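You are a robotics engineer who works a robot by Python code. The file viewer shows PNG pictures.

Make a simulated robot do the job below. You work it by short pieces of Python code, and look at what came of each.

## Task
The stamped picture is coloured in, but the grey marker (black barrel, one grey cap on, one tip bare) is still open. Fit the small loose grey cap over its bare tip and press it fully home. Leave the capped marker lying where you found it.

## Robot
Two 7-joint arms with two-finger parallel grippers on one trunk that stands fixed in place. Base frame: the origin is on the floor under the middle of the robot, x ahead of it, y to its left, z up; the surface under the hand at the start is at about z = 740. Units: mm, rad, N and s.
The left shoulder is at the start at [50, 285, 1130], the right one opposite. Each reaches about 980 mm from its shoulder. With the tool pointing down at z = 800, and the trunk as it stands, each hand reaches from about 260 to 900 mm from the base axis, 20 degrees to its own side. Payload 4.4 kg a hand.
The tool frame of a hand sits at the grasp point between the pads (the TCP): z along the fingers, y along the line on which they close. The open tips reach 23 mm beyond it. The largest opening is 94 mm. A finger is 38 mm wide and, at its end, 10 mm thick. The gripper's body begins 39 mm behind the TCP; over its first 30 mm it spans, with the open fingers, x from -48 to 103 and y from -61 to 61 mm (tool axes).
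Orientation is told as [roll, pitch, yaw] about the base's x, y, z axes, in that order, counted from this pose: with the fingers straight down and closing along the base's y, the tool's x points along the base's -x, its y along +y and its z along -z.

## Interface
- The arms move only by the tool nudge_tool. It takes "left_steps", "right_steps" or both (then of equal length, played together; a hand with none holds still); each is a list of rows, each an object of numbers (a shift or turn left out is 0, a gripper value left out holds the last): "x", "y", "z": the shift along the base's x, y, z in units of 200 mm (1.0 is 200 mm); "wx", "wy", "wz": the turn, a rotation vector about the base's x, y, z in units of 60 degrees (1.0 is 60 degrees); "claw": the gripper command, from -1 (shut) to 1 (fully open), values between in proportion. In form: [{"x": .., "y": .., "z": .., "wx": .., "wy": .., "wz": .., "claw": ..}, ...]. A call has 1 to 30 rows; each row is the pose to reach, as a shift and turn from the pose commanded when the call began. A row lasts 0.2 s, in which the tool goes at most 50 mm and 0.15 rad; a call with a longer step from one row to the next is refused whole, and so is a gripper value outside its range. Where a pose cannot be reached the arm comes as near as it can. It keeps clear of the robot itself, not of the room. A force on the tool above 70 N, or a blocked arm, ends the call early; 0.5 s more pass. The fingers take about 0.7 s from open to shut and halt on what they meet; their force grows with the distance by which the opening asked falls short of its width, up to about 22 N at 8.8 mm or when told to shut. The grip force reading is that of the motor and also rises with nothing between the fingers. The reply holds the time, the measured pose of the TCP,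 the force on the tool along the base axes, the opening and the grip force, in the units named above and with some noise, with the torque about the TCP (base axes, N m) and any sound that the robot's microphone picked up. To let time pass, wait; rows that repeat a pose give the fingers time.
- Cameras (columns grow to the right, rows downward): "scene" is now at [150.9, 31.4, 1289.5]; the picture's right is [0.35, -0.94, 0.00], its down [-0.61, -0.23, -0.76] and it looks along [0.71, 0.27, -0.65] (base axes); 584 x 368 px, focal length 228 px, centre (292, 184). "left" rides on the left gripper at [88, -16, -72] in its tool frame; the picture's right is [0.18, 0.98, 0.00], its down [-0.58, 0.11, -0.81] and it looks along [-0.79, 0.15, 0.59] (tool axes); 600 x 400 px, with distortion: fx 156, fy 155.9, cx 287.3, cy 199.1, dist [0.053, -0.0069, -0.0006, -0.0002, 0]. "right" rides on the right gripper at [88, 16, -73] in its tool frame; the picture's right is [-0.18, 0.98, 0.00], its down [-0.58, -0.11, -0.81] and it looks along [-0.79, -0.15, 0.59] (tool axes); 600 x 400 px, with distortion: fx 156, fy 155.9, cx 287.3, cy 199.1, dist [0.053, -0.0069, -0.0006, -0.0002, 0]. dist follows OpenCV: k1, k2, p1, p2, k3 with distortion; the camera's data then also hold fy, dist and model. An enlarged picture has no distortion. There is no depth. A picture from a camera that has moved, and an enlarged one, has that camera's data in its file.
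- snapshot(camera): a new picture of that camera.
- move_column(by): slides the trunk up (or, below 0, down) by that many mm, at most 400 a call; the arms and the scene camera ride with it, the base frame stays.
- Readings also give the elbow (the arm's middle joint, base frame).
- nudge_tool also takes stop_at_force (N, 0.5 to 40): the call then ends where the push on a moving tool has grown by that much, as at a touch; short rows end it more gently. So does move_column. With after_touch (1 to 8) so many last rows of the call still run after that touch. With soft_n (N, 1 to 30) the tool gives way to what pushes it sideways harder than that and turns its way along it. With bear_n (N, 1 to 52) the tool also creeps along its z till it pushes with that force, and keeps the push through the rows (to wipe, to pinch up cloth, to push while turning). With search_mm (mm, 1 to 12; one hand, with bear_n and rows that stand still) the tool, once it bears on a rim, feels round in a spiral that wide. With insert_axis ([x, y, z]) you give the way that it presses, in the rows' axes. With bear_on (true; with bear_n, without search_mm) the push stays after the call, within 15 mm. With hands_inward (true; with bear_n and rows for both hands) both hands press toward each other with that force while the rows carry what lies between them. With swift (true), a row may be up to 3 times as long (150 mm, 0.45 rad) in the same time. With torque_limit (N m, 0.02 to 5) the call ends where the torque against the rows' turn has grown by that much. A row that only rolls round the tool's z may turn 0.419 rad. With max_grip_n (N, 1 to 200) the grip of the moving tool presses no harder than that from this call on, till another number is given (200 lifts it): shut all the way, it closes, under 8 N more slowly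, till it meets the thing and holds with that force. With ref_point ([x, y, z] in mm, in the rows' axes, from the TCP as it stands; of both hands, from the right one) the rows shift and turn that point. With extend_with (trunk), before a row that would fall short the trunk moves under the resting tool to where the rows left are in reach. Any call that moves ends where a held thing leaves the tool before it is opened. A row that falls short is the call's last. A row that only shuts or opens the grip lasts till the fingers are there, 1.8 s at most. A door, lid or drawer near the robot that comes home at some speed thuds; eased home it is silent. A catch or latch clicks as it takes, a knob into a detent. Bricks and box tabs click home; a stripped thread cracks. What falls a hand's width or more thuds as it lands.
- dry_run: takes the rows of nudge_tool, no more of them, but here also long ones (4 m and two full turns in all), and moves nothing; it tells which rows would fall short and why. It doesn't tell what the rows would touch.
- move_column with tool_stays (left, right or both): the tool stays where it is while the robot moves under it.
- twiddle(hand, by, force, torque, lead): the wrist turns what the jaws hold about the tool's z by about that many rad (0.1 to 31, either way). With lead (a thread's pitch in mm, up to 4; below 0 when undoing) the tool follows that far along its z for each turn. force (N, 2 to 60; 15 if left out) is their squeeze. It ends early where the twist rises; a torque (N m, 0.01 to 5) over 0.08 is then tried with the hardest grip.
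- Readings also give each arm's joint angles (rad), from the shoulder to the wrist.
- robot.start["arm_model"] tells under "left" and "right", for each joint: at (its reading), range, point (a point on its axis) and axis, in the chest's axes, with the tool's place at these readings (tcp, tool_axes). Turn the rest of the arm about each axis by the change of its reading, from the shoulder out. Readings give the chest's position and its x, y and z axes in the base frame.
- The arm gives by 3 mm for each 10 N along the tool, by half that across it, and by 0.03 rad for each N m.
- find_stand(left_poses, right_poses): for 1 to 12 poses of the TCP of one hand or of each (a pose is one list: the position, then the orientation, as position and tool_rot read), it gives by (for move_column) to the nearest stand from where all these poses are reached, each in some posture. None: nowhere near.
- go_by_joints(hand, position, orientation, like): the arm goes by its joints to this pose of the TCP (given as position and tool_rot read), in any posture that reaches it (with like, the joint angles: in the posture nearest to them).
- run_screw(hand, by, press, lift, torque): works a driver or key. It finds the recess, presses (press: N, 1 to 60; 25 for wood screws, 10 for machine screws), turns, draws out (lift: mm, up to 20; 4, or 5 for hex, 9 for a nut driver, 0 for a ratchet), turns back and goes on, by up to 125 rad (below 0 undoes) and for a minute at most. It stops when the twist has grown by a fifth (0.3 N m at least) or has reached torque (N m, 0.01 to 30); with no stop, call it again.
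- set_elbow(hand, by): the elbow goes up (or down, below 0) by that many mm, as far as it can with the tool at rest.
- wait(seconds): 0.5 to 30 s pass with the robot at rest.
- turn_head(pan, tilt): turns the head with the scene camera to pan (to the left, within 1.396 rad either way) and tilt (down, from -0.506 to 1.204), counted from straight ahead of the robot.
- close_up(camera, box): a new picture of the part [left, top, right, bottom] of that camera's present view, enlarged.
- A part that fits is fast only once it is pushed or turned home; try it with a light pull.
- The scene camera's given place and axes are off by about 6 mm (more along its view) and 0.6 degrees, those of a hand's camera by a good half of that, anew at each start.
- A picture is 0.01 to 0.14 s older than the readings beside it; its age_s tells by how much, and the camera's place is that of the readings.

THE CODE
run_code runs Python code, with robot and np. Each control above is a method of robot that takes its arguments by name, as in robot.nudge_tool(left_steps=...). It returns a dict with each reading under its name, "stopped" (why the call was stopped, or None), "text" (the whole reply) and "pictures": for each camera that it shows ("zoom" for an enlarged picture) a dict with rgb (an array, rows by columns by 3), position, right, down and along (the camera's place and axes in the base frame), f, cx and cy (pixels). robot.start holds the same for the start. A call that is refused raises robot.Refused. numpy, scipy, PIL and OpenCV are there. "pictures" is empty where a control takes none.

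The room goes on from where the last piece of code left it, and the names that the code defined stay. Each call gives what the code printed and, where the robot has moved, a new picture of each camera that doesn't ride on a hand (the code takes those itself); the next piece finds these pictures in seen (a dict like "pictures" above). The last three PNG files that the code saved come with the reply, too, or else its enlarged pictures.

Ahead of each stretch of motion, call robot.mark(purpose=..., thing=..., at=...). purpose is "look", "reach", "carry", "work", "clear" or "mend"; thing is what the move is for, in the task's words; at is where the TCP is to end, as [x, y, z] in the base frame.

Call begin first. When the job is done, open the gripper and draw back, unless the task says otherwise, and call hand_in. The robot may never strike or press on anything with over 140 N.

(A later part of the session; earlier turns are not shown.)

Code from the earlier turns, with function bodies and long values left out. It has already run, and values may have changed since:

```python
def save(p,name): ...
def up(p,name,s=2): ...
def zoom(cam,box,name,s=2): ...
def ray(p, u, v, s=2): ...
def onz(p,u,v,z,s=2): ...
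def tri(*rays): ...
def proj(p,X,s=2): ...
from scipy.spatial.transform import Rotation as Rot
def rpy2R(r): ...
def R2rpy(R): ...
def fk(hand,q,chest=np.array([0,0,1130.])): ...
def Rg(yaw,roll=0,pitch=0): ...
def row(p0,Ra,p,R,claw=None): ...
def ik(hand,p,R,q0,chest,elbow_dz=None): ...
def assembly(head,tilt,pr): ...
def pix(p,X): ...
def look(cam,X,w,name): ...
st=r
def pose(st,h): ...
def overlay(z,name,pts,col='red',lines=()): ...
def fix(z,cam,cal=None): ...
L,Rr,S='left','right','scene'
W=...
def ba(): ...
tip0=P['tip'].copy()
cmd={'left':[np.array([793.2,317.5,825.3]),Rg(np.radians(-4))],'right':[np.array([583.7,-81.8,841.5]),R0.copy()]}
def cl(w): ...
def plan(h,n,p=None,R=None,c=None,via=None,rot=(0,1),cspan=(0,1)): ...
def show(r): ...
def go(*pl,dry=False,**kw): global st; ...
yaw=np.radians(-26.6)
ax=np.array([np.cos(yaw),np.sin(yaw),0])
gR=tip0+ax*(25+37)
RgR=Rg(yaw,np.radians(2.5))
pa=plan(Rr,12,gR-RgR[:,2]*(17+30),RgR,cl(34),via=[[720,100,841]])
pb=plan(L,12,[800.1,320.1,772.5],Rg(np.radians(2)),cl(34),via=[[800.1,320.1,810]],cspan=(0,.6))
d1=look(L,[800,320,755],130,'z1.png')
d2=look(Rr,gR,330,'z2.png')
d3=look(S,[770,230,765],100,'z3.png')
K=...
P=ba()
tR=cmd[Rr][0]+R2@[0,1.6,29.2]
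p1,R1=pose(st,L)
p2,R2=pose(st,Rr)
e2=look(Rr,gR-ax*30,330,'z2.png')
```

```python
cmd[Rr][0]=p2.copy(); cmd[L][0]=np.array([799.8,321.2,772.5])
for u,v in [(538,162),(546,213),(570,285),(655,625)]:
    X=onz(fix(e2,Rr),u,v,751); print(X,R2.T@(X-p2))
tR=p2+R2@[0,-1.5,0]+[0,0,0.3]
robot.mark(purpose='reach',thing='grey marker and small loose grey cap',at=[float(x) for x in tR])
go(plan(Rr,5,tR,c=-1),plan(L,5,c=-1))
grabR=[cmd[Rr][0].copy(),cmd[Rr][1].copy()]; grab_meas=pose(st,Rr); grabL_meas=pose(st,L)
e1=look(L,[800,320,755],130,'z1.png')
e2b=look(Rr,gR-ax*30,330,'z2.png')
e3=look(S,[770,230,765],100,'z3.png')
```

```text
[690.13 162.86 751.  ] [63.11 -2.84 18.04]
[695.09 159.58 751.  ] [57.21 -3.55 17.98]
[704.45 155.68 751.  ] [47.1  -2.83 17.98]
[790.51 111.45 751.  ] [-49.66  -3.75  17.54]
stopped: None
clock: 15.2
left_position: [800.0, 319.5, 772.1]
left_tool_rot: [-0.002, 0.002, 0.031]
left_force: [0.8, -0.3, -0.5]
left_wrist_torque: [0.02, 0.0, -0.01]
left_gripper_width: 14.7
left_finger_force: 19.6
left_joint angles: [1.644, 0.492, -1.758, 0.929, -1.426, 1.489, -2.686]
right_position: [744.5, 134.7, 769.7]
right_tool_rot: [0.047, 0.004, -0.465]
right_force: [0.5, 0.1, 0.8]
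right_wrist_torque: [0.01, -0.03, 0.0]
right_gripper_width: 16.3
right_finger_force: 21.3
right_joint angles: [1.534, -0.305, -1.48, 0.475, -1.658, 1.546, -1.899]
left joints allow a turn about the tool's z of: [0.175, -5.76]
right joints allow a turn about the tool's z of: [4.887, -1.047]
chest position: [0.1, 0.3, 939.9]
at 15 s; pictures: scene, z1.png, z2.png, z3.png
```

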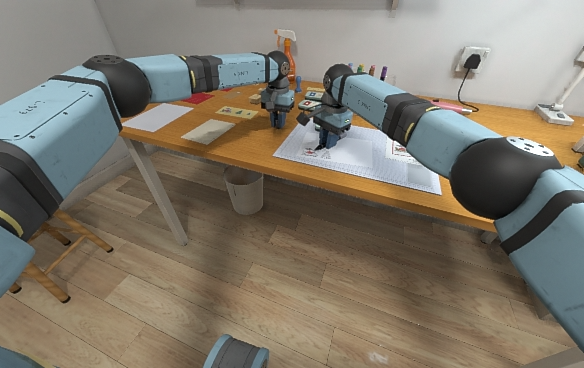

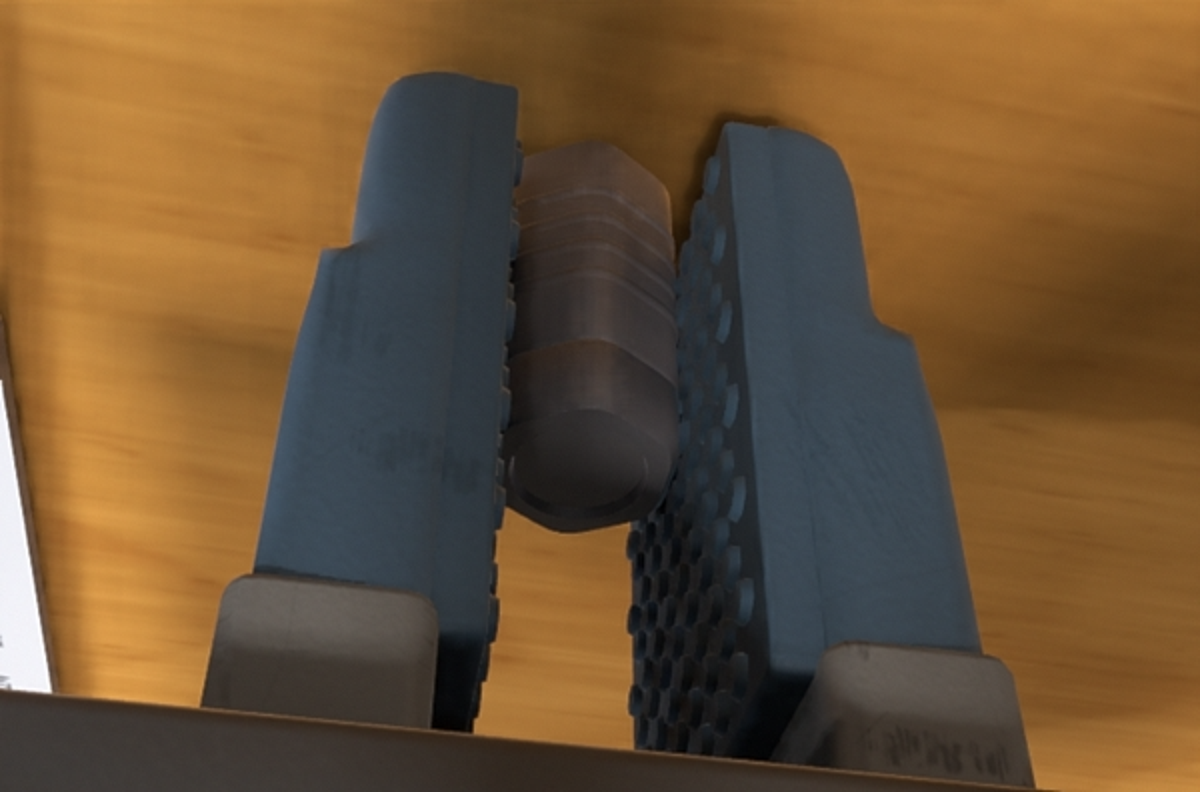

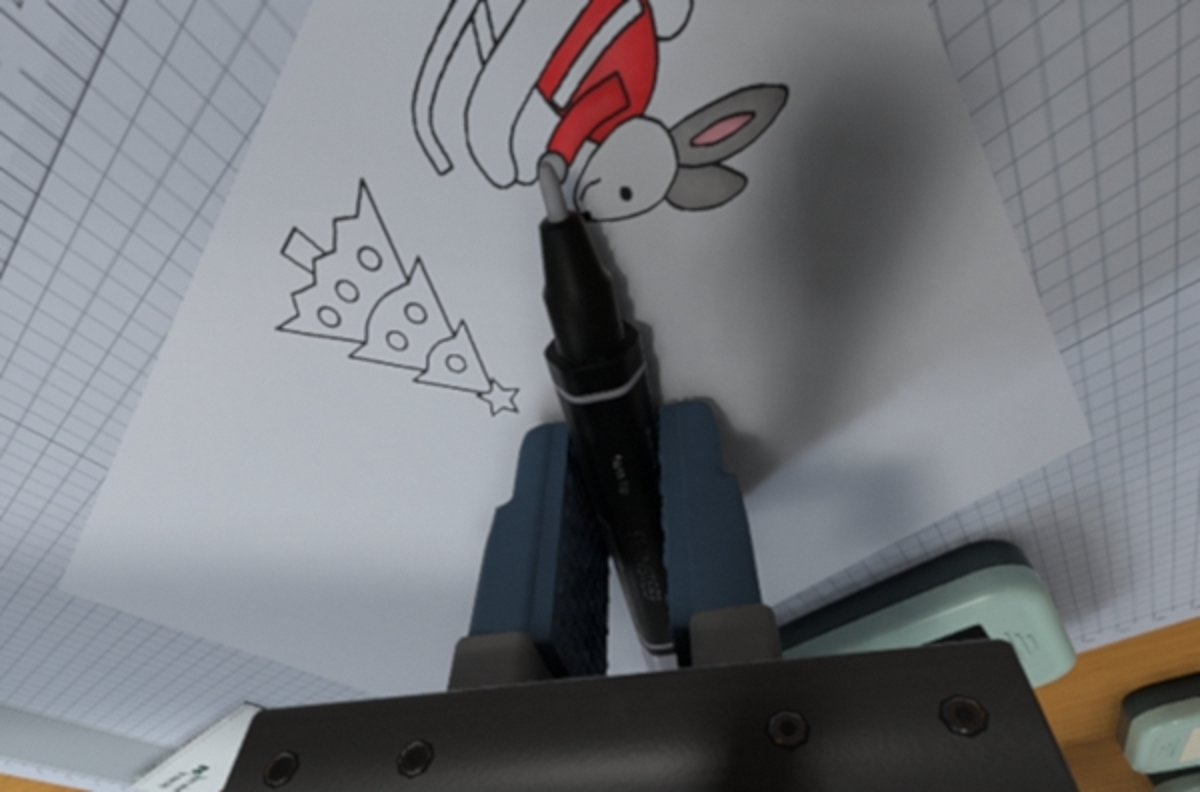

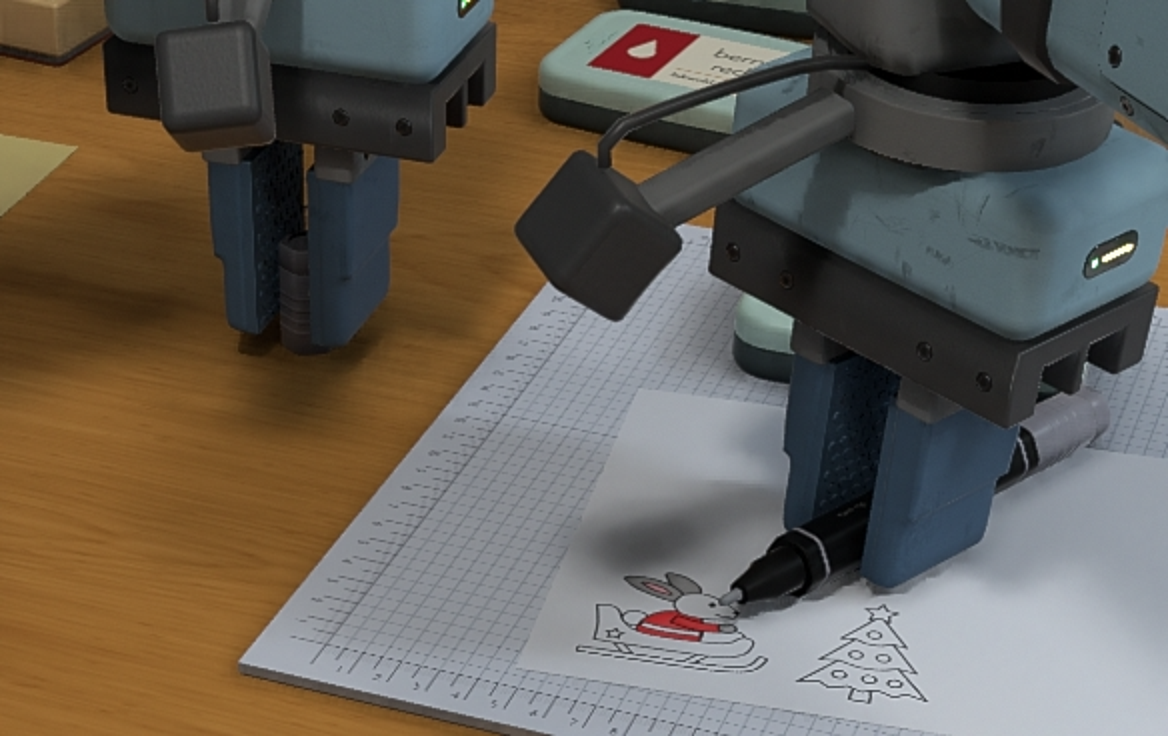

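```python
def box(lo,hi,step=8):
    g=[np.linspace(a,b,max(2,int((b-a)/step)+1)) for a,b in zip(lo,hi)]
    return np.array(np.meshgrid(*g)).reshape(3,-1).T
def body(h):
    cy=-16 if h==L else 16
    b=[box([-19,-22,-39],[19,22,23]),box([-30,-62,-60],[30,62,-39]),box([-48,-65,-120],[48,65,-60]),box([-45,-45,-205],[45,45,-120]),box([72,cy-20,-100],[112,cy+20,-55]),box([40,cy-15,-115],[80,cy+15,-80])]
    b.append(box([-8,-8,2],[8,8,34]) if h==L else box([-88,-8,10],[61,8,26]))
    return np.vstack(b)
from scipy.spatial import cKDTree
def rowpose(h,o):
    p0,Ra=cmd[h]; return p0+200*np.array([o['x'],o['y'],o['z']]),Rot.from_rotvec(np.radians(60)*np.array([o['wx'],o['wy'],o['wz']])).as_matrix()@Ra
def check(pa,pb):
    for a,b in zip(pa['rows'],pb['rows']):
        p,R=rowpose(pa['h'],a);A=body(pa['h'])@R.T+p; q,Q=rowpose(pb['h'],b);B=body(pb['h'])@Q.T+q
        print(p,q,'gap',round(cKDTree(A).query(B)[0].min(),1),'low',round(A[:,2].min()),round(B[:,2].min()))
prA,RRA,_,RLA=assembly(120,40,[700,80,855]); u=RRA[:,0]
RRA=RRA@Rot.from_euler('x',-np.radians(2.7)).as_matrix()
tipT=np.array([61,0,18.]); mouthT=np.array([-0.5,0.3,33.5])
plA=prA+RRA@tipT+u*10-RLA@mouthT
pa=plan(Rr,15,prA,RRA,via=[cmd[Rr][0]+[-3,-3,70]],rot=(0.15,0.95))
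pb=plan(L,15,plA,RLA,via=[cmd[L][0]+[0,0,90],plA+u*90],rot=(0.08,0.92))
print(RRA@grab_meas[1].T@[0,0,-1],RLA[:,1])
check(pa,pb); go(pa,pb,dry=True)
```

```text
[-0.32  0.55 -0.77] [-0.32  0.56 -0.77]
[746.74 134.88 770.9 ] [799.71 321.15 775.95] gap 48.0 low 745 742
[746.44 134.55 775.8 ] [798.57 320.49 785.7 ] gap 48.0 low 749 752
[745.76 133.81 783.1 ] [794.41 318.05 800.84] gap 46.8 low 756 766
[744.52 132.4  792.02] [785.34 312.55 820.2 ] gap 44.2 low 762 785
[742.53 130.11 801.79] [770.43 303.12 842.26] gap 44.5 low 767 807
[739.66 126.78 811.7 ] [750.19 289.54 865.07] gap 45.3 low 771 830
[735.86 122.34 821.18] [726.51 272.31 886.49] gap 32.3 low 774 852
[731.18 116.85 829.75] [702.28 252.57 904.42] gap 25.7 low 776 870
[725.8  110.51 837.12] [680.62 231.86 917.23] gap 26.4 low 777 884
[719.98 103.65 843.13] [664.1  211.82 924.05] gap 27.9 low 778 892
[714.12  96.72 847.77] [654.09 193.9  925.08] gap 34.1 low 778 893
[708.67  90.28 851.11] [650.34 179.19 921.62] gap 32.2 low 778 890
[704.16  84.93 853.33] [651.04 168.33 915.93] gap 21.5 low 778 884
[701.11  81.32 854.59] [653.38 161.65 910.76] gap 12.8 low 778 879
[700.  80. 855.] [654.59 159.34 908.63] gap 9.5 low 778 877
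every row is in reach
at 15 s; pictures: scene
```

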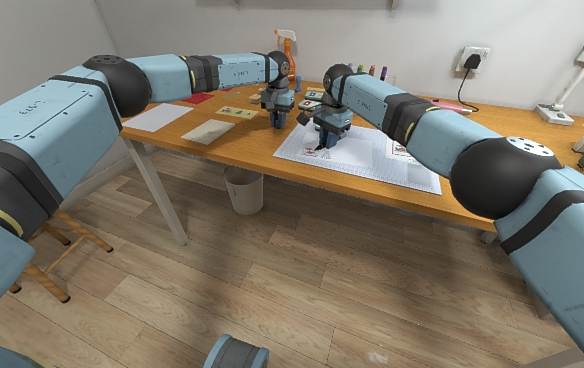

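```python
pb=plan(L,15,plA,RLA,via=[cmd[L][0]+[-15,5,85],plA+u*100+[-10,15,-15]],rot=(0.08,0.92))
robot.mark(purpose='carry',thing='small loose grey cap, to the bare tip of the grey marker',at=[float(x) for x in plA])
go(pa,pb)
def views(w=130):
    p1,R1=pose(st,L); p2,R2=pose(st,Rr)
    m=p1+R1@mouthT
    print('tip in left tool',R1.T@(p2+R2@tipT-p1),'axis',R1.T@R2[:,0]*100,'mouth in right',R2.T@(m-p2))
    print('F left',R1.T@st['left_force'],'F right (left axes)',R1.T@st['right_force'])
    return look(L,m+R1[:,2]*10,w,'z1.png'),look(Rr,p2+R2@[50,0,18],220,'z2.png'),look(S,m+R1[:,2]*10+[0,8,5],60,'z3.png')
f1,f2,f3=views()
```

```text
stopped: None
clock: 18.7
left_position: [655.3, 159.8, 907.4]
left_tool_rot: [-0.874, -0.006, 0.52]
left_force: [0.1, 0.9, 0.3]
left_wrist_torque: [-0.01, 0.02, -0.02]
left_gripper_width: 14.7
left_finger_force: 20.1
left_joint angles: [1.672, 0.826, -1.531, 1.777, -1.386, 0.799, -1.702]
right_position: [697.6, 80.7, 856.1]
right_tool_rot: [0.05, 0.695, -1.045]
right_force: [0.7, -0.3, -0.3]
right_wrist_torque: [-0.04, 0.0, 0.01]
right_gripper_width: 16.3
right_finger_force: 21.1
right_joint angles: [1.426, 0.051, -1.141, 0.962, -1.306, 1.529, -1.175]
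left joints allow a turn about the tool's z of: [1.222, -5.585]
right joints allow a turn about the tool's z of: [4.712, -1.745]
chest position: [0.1, 0.3, 939.6]
tip in left tool [ 2.19 -0.12 40.71] axis [   0.06    0.18 -100.  ] mouth in right [68.2   2.67 18.52]
F left [-0.54  0.24 -0.75] F right (left axes) [-0.46 -0.16  0.66]
at 19 s; pictures: scene, z1.png, z2.png, z3.png
```

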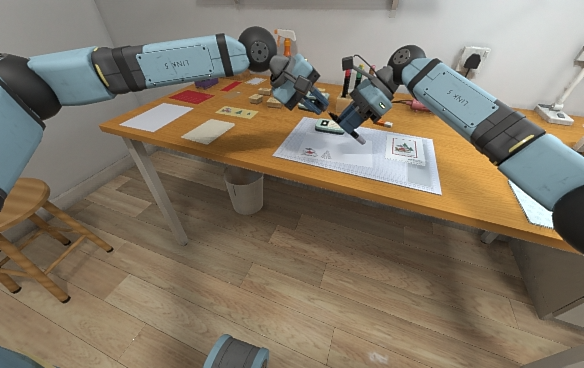

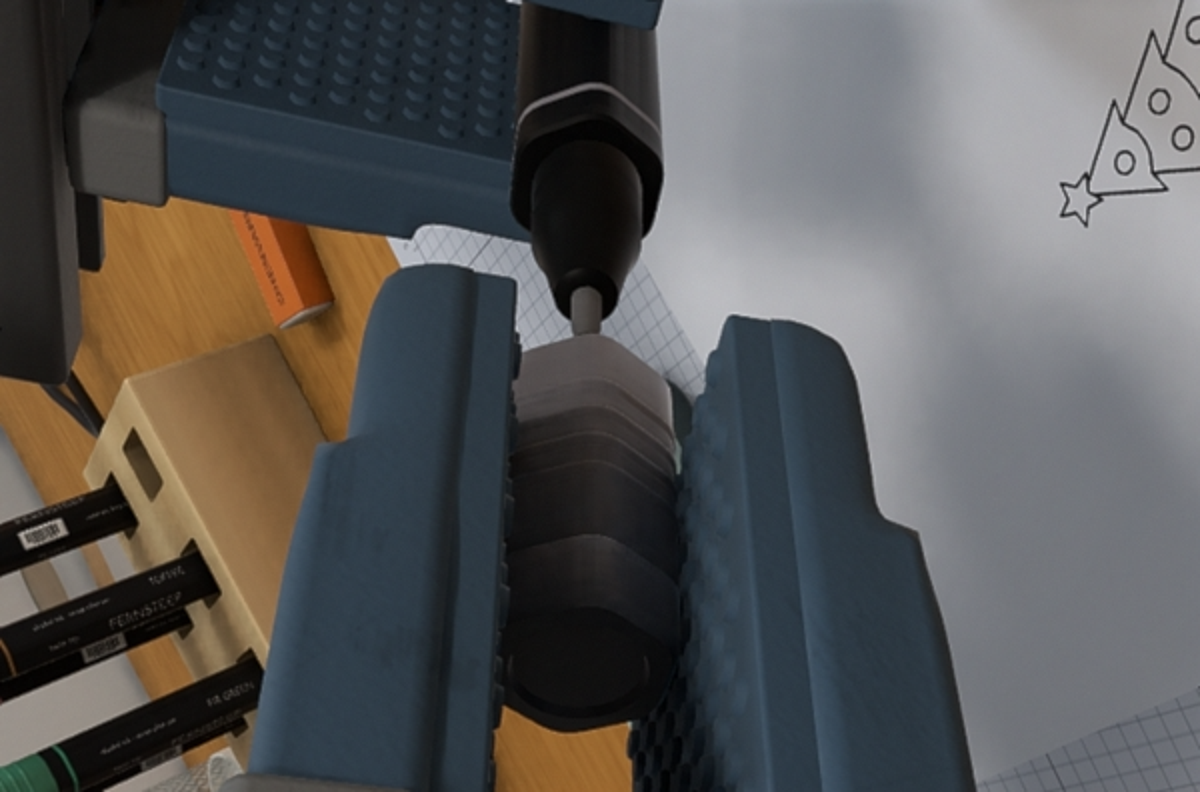

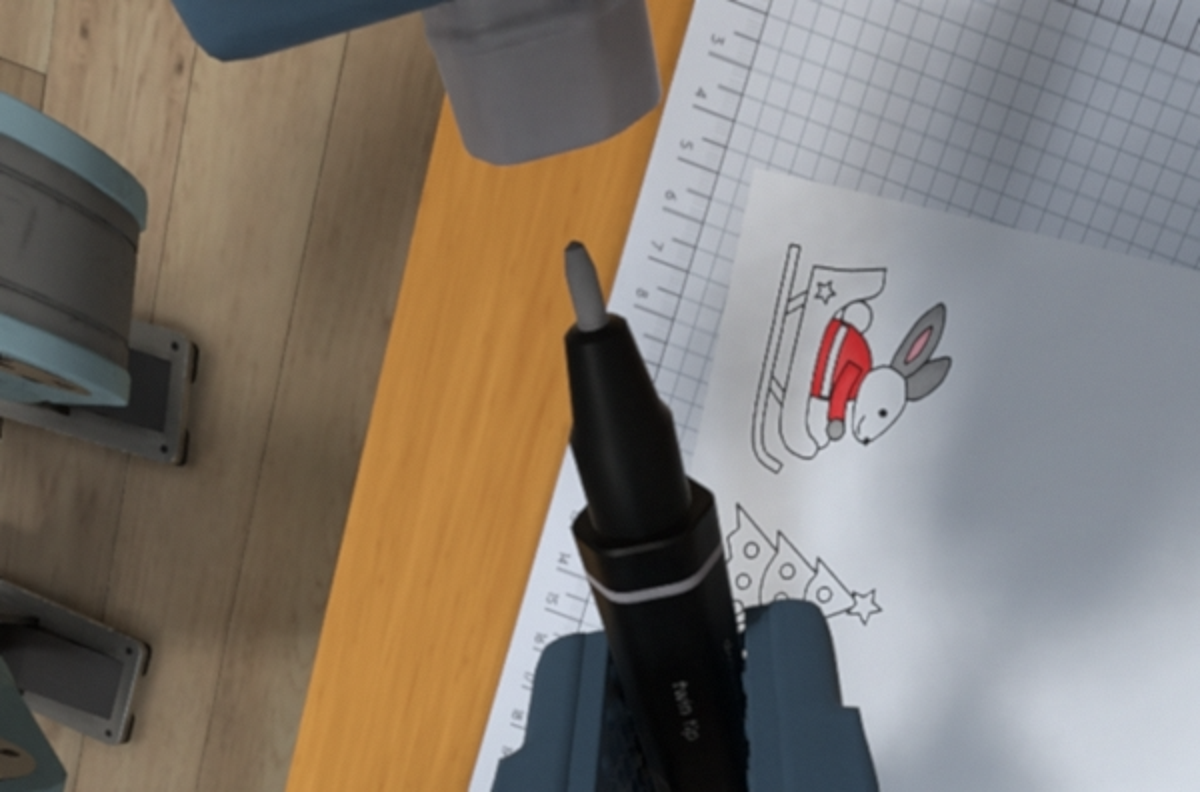

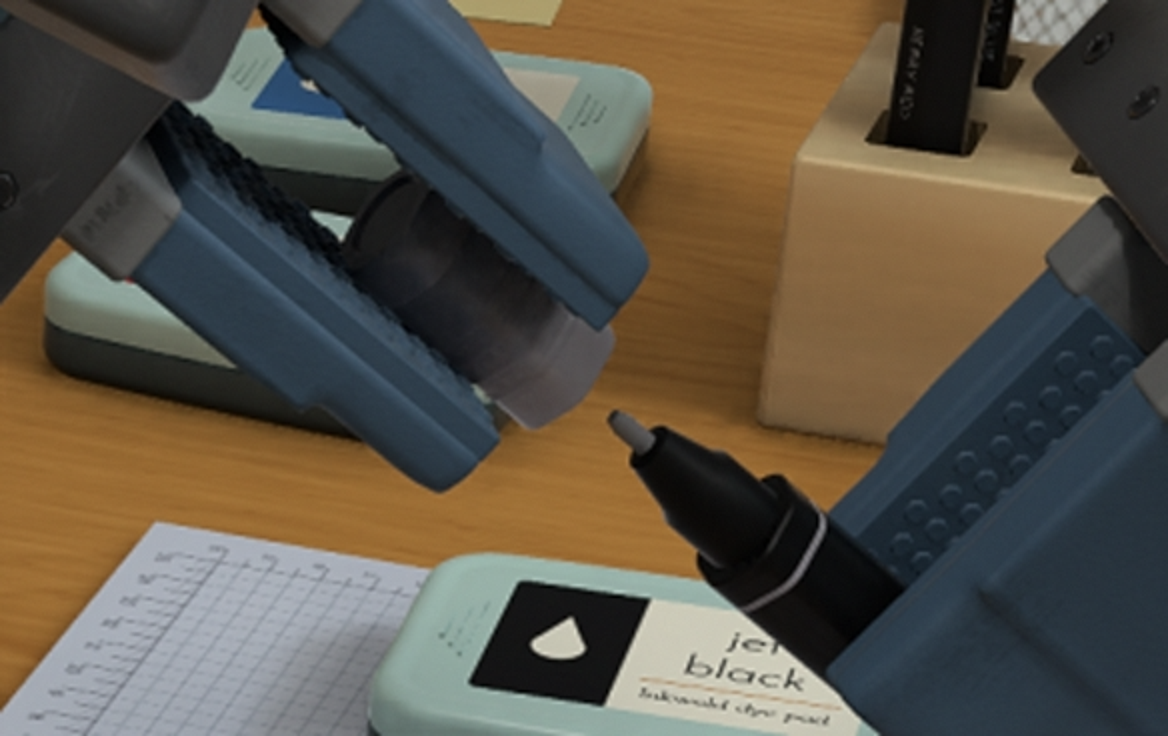

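```python
p1,R1=pose(st,L); p2,R2=pose(st,Rr)
def inT(z,c,uv,p,R,k,val):
    o,d=ray(fix(z,c),*uv); o=R.T@(o-p); d=R.T@d; return o+d*(val-o[k])/d[k]
print('right cam, plane z=18')
for n,a,b in [('cap mouth',(466,148),(661,98)),('cap up',(433,45),(645,0)),('tip',(574,243),(574,243)),('cone',(566,337),(627,320)),('neck',(571,440),(672,415)),('barrel',(571,527),(714,495)),('barrel2',(609,650),(737,620))]:
    A=inT(f2,Rr,a,p2,R2,2,18);B=inT(f2,Rr,b,p2,R2,2,18);print(n,(A+B)/2,np.linalg.norm(A-B))
print('left cam, plane x=0')
for n,a,b in [('cone',(555,295),(617,299)),('neck',(531,225),(642,235)),('barrel',(511,180),(663,190)),('captop',(509,664),(650,674))]:
    A=inT(f1,L,a,p1,R1,0,0);B=inT(f1,L,b,p1,R1,0,0);print(n,(A+B)/2,np.linalg.norm(A-B))
print('cap edge',inT(f1,L,(671,392),p1,R1,0,0),inT(f1,L,(596,334),p1,R1,0,8))
print('scene')
for n,a,b in [('mouth',(527,428),(612,332)),('tip',(612,414),(612,414)),('cone',(630,462),(662,426)),('neck',(665,522),(726,454)),('barrel',(701,577),(788,478))]:
    A=inT(f3,S,a,p1,R1,0,0);B=inT(f3,S,b,p1,R1,0,0);print(n,(A+B)/2,np.linalg.norm(A-B))
```

```text
right cam, plane z=18
cap mouth [67.72  2.27 18.  ] 15.963927977190759
cap up [73.46  2.28 18.  ] 16.046279443373816
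tip [60.    0.86 18.  ] 0.0
cone [53.29  0.89 18.  ] 5.905567352533027
neck [44.25  0.83 18.  ] 10.576141766534473
barrel [35.26  0.73 18.  ] 16.11030005894021
barrel2 [18.82  0.57 18.  ] 16.51364981011237
left cam, plane x=0
cone [ 0.    0.23 50.03] 6.086455841837049
neck [ 0.    0.25 61.2 ] 11.375576452646143
barrel [ 0.    0.32 69.33] 16.2335770070995
captop [0.   0.03 2.7 ] 10.938688079028267
cap edge [ 0.    8.16 37.7 ] [ 8.   -0.26 33.26]
scene
mouth [ 0.    0.56 35.21] 15.00769656264968
tip [ 0.    0.26 42.73] 0.0
cone [ 0.    0.31 49.09] 5.7110816066837975
neck [ 0.    0.42 58.53] 10.929243803074627
barrel [ 0.    0.17 67.62] 15.909096345993836
at 19 s; pictures: none, as the robot has not moved
```

```python
RLc=cmd[L][1]; p0=cmd[L][0].copy()
pts=[[0.9,0,3],[1.4,0,7],[1.4,0,12],[1.4,0,17],[1.4,0,21],[1.4,0,24],[1.4,0,26],[1.4,0,28],[1.4,0,29.5],[1.4,0,31],[1.4,0,32]]
pl=dict(h=L,rows=[row(p0,RLc,p0+RLc@q,RLc) for q in pts],p=p0+RLc@pts[-1],R=RLc,c=None)
robot.mark(purpose='work',thing='small loose grey cap, over the bare tip',at=[float(x) for x in pl['p']])
pre=pose(st,L)
go(pl,stop_at_force=4)
print('moved',pre[1].T@(pose(st,L)[0]-pre[0]))
g1,g2,g3=views()
```

```text
stopped: None
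clock: 21.2
left_position: [667.5, 136.8, 888.6]
left_tool_rot: [-0.874, -0.006, 0.521]
left_force: [-0.9, 1.3, 0.4]
left_wrist_torque: [0.0, 0.01, -0.01]
left_gripper_width: 14.7
left_finger_force: 20.0
left_joint angles: [1.646, 0.771, -1.546, 1.744, -1.426, 0.768, -1.679]
right_position: [697.8, 80.2, 856.0]
right_tool_rot: [0.047, 0.695, -1.047]
right_force: [0.7, -1.3, -0.3]
right_wrist_torque: [0.0, -0.01, 0.02]
right_gripper_width: 16.3
right_finger_force: 20.9
right_joint angles: [1.424, 0.052, -1.141, 0.962, -1.306, 1.529, -1.175]
left joints allow a turn about the tool's z of: [1.222, -5.76]
chest position: [0.2, 0.3, 939.6]
moved [ 0.95 -2.29 32.02]
tip in left tool [1.25 1.9  9.16] axis [  -0.17    0.18 -100.  ] mouth in right [36.66  1.86 16.51]
F left [ 0.13  0.7  -1.47] F right (left axes) [ 0.04 -0.72  1.32]
at 21 s; pictures: scene, z1.png, z2.png, z3.png
```

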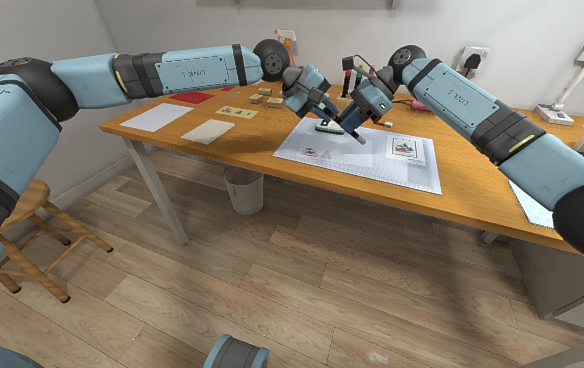

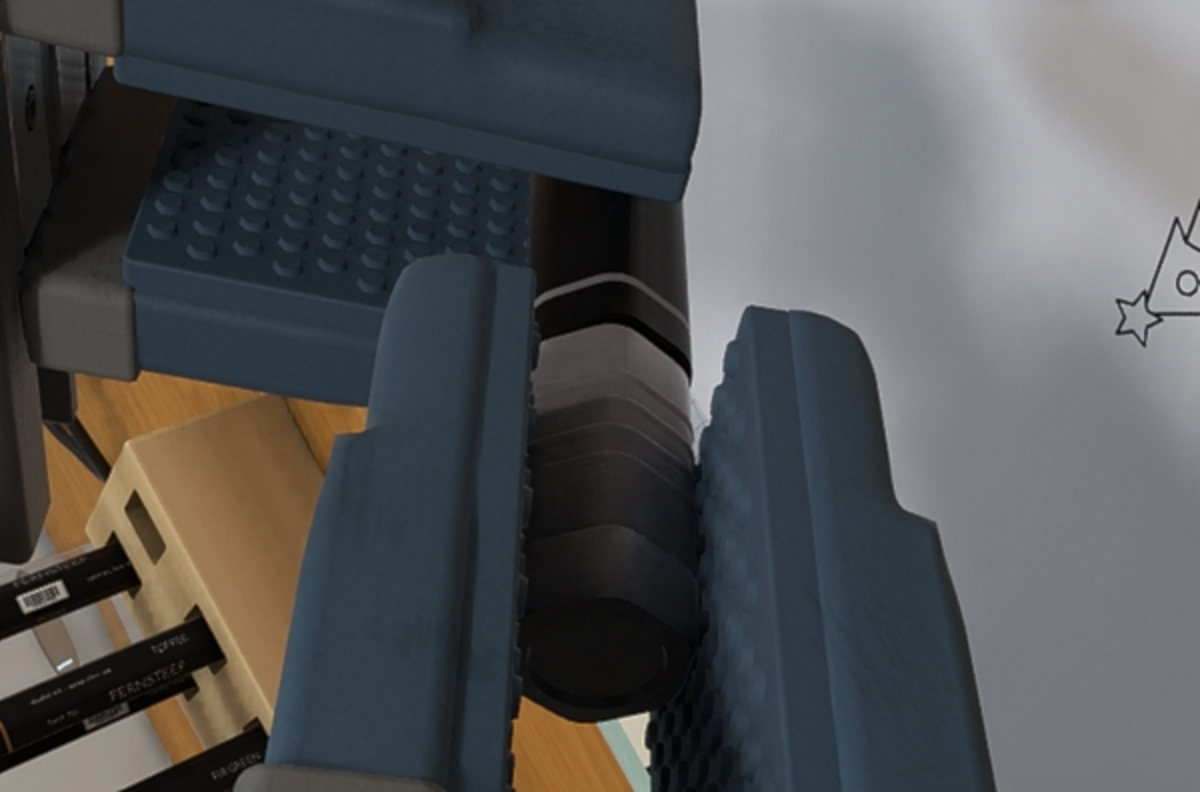

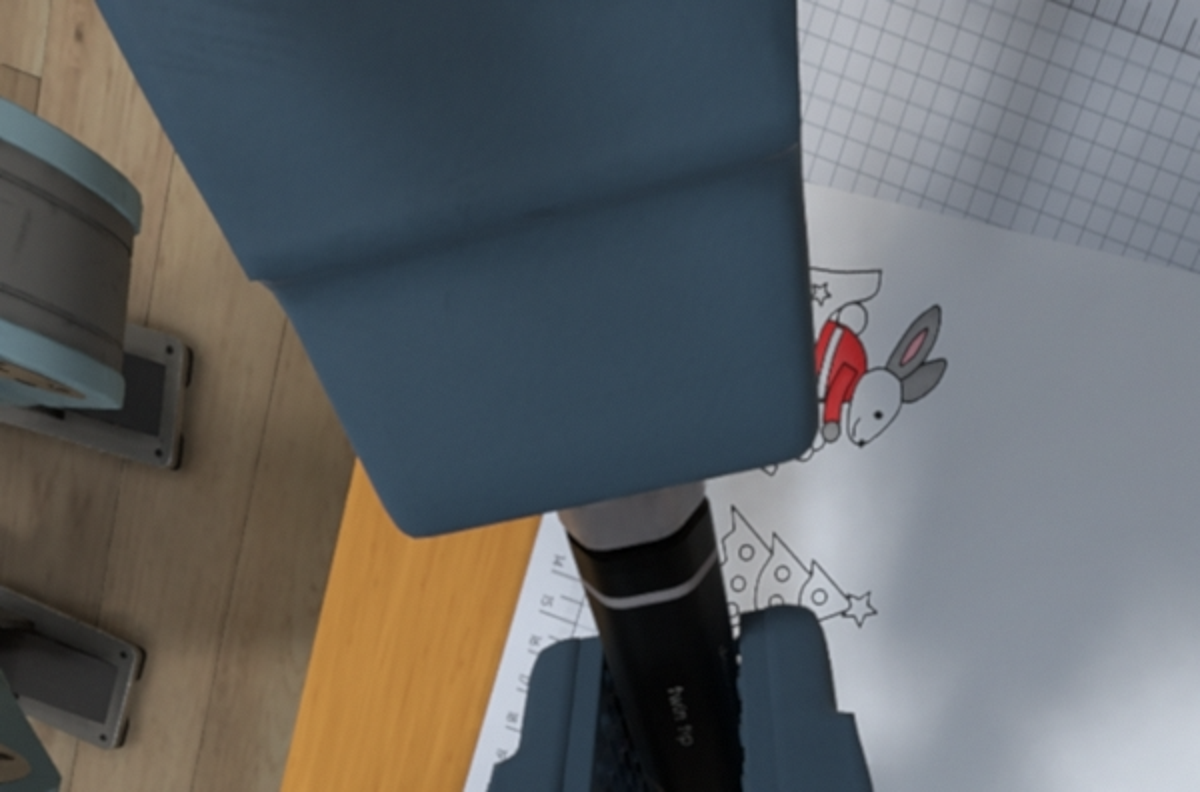

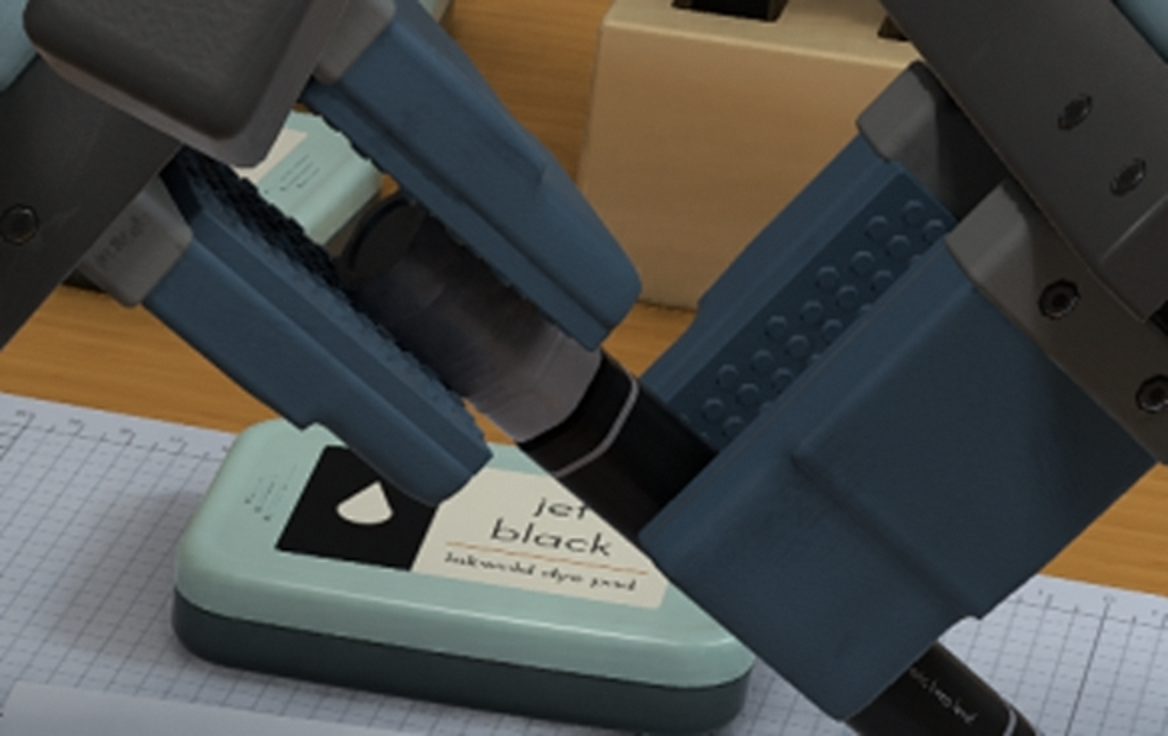

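```python
p0=cmd[L][0].copy()
pts=[[0,0,d] for d in (1,2,3,4,5,6,7,8,9,10,10.5)]
pl=dict(h=L,rows=[row(p0,RLc,p0+RLc@q,RLc) for q in pts],p=p0+RLc@pts[-1],R=RLc,c=None)
robot.mark(purpose='work',thing='small loose grey cap, pressed home',at=[float(x) for x in pl['p']])
pre2=pose(st,L); preR=pose(st,Rr); p_touch=p0.copy()
go(pl,stop_at_force=20)
print('moved',pre2[1].T@(pose(st,L)[0]-pre2[0]),'right',pre2[1].T@(pose(st,Rr)[0]-preR[0]))
h1,h2,h3=views()
```

```text
stopped: None
clock: 23.6
left_position: [669.2, 133.9, 884.1]
left_tool_rot: [-0.871, -0.009, 0.521]
left_force: [-5.5, 7.4, 6.2]
left_wrist_torque: [0.0, 0.08, 0.02]
left_gripper_width: 14.7
left_finger_force: 20.5
left_joint angles: [1.641, 0.761, -1.546, 1.737, -1.435, 0.763, -1.676]
right_position: [701.4, 76.5, 853.7]
right_tool_rot: [0.049, 0.689, -1.052]
right_force: [4.8, -8.1, -5.7]
right_wrist_torque: [-0.06, -0.07, -0.02]
right_gripper_width: 16.3
right_finger_force: 21.4
right_joint angles: [1.424, 0.054, -1.143, 0.958, -1.307, 1.531, -1.178]
left joints allow a turn about the tool's z of: [1.222, -5.76]
chest position: [0.2, 0.3, 939.6]
heard: snap
moved [-0.    1.29  5.47] right [-1.27 -1.44  5.32]
tip in left tool [-0.32 -0.49  9.12] axis [ -0.74   1.08 -99.99] mouth in right [36.64  0.32 19.07]
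F left [  1.03   1.15 -11.  ] F right (left axes) [-0.08 -1.7  10.87]
at 24 s; pictures: scene, z1.png, z2.png, z3.png
```

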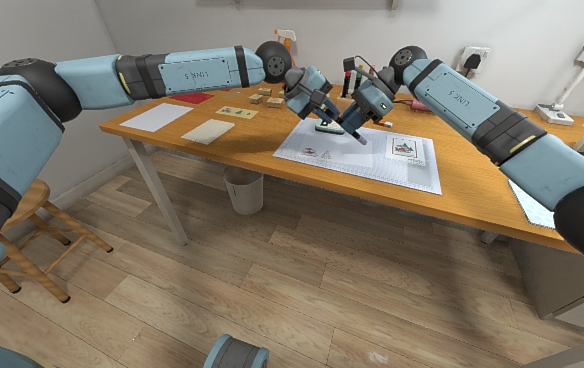

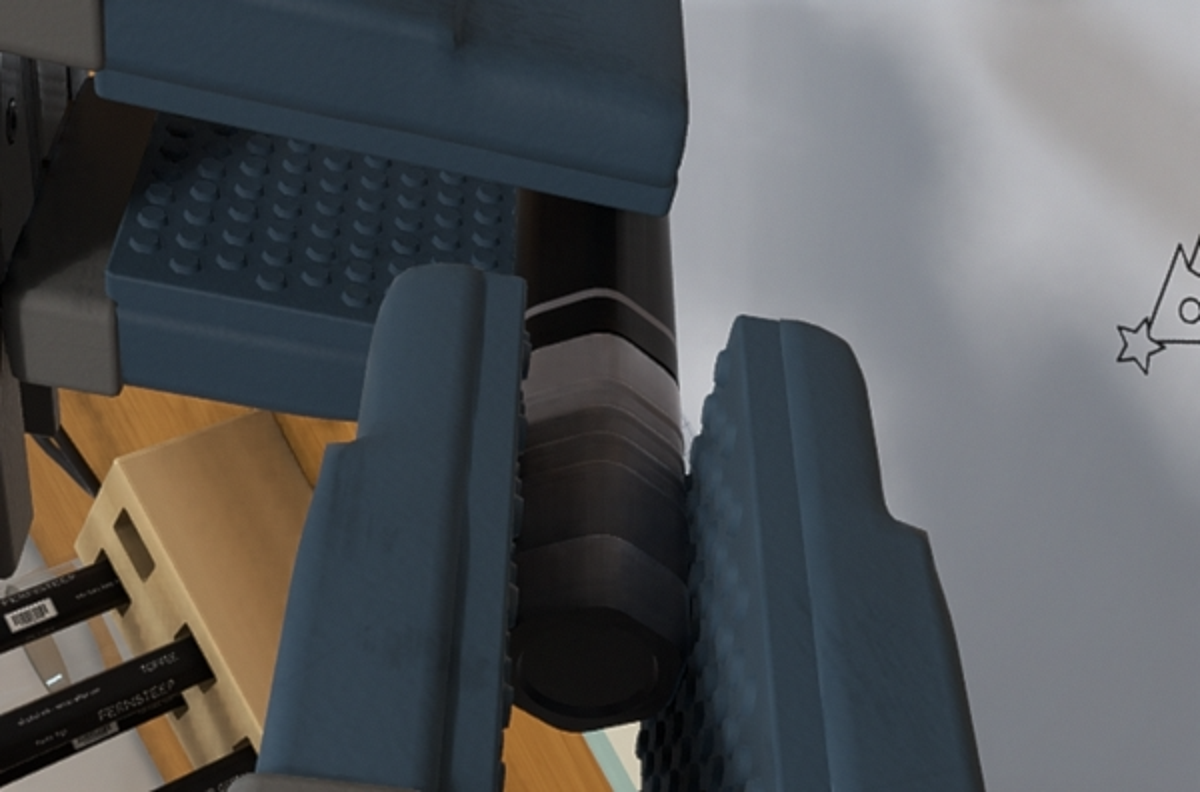

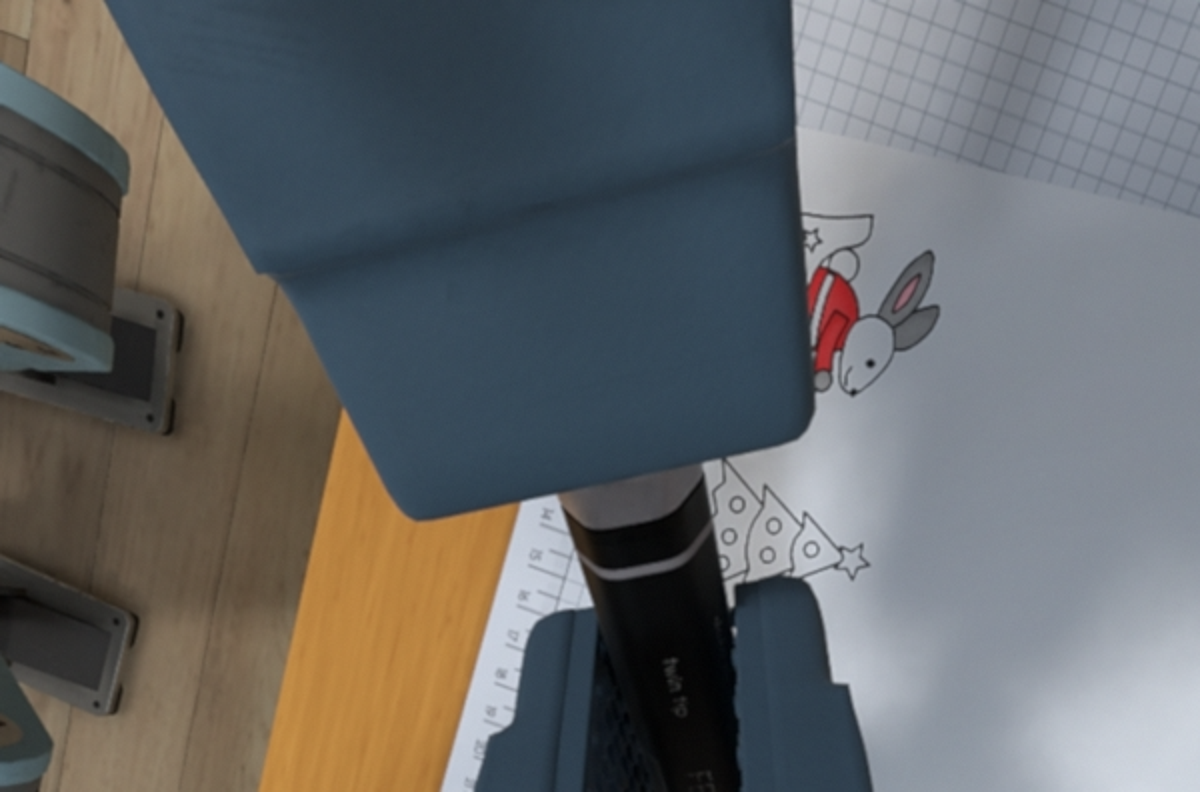

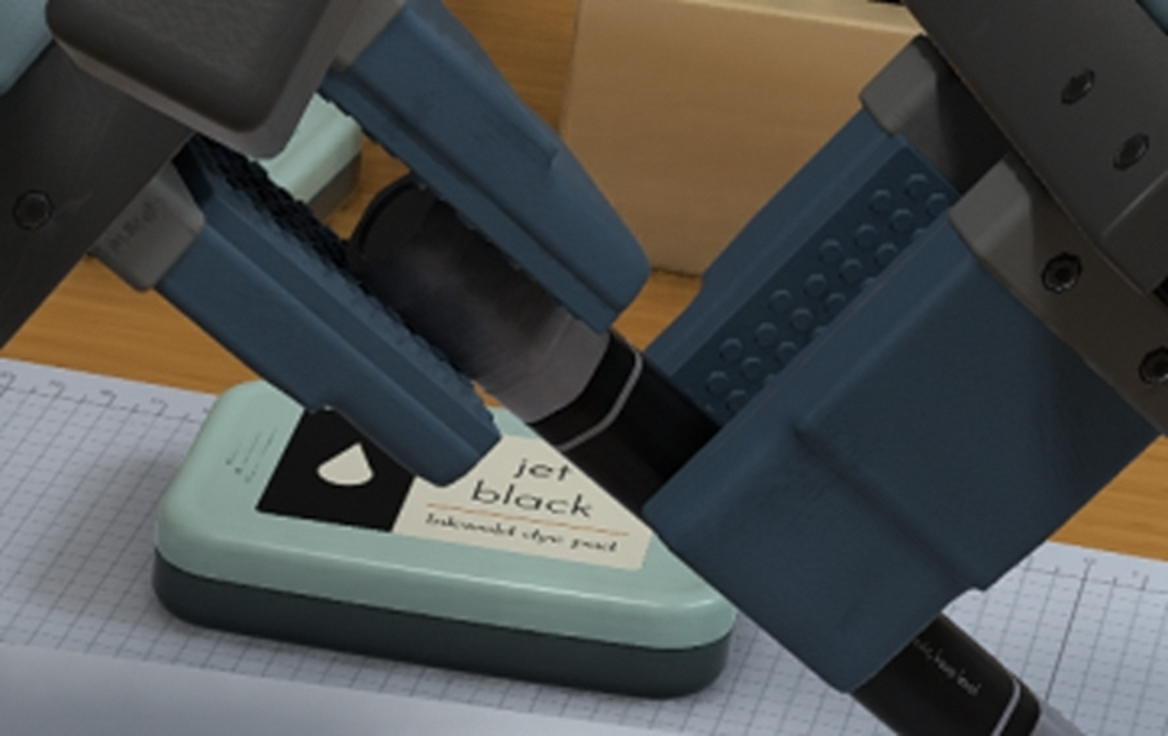

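```python
t=p_touch+RLc@[0,0,-3.5]
robot.mark(purpose='work',thing='small loose grey cap, light pull to check',at=[float(x) for x in t])
go(plan(L,5,t))
print('moved',pre2[1].T@(pose(st,L)[0]-pre2[0]),'right',pre2[1].T@(pose(st,Rr)[0]-preR[0]))
i1,i2,i3=views()
```

```text
stopped: None
clock: 24.8
left_position: [665.3, 138.2, 889.5]
left_tool_rot: [-0.873, -0.004, 0.52]
left_force: [2.3, -1.8, -4.2]
left_wrist_torque: [0.04, -0.01, 0.0]
left_gripper_width: 14.7
left_finger_force: 20.2
left_joint angles: [1.644, 0.773, -1.541, 1.745, -1.428, 0.771, -1.679]
right_position: [698.4, 81.5, 857.2]
right_tool_rot: [0.053, 0.699, -1.043]
right_force: [-2.1, 1.1, 3.6]
right_wrist_torque: [0.17, 0.08, 0.05]
right_gripper_width: 16.3
right_finger_force: 21.3
right_joint angles: [1.426, 0.051, -1.138, 0.963, -1.302, 1.529, -1.176]
left joints allow a turn about the tool's z of: [1.222, -5.76]
chest position: [0.1, 0.3, 939.6]
moved [ 1.21  0.79 -2.35] right [-1.17 -0.38 -1.4 ]
tip in left tool [-1.02  0.47 10.04] axis [   0.34   -0.12 -100.  ] mouth in right [37.54 -0.59 17.77]
F left [-1.08  1.48  4.77] F right (left axes) [ 1.26 -1.48 -3.85]
at 25 s; pictures: scene, z1.png, z2.png, z3.png
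```

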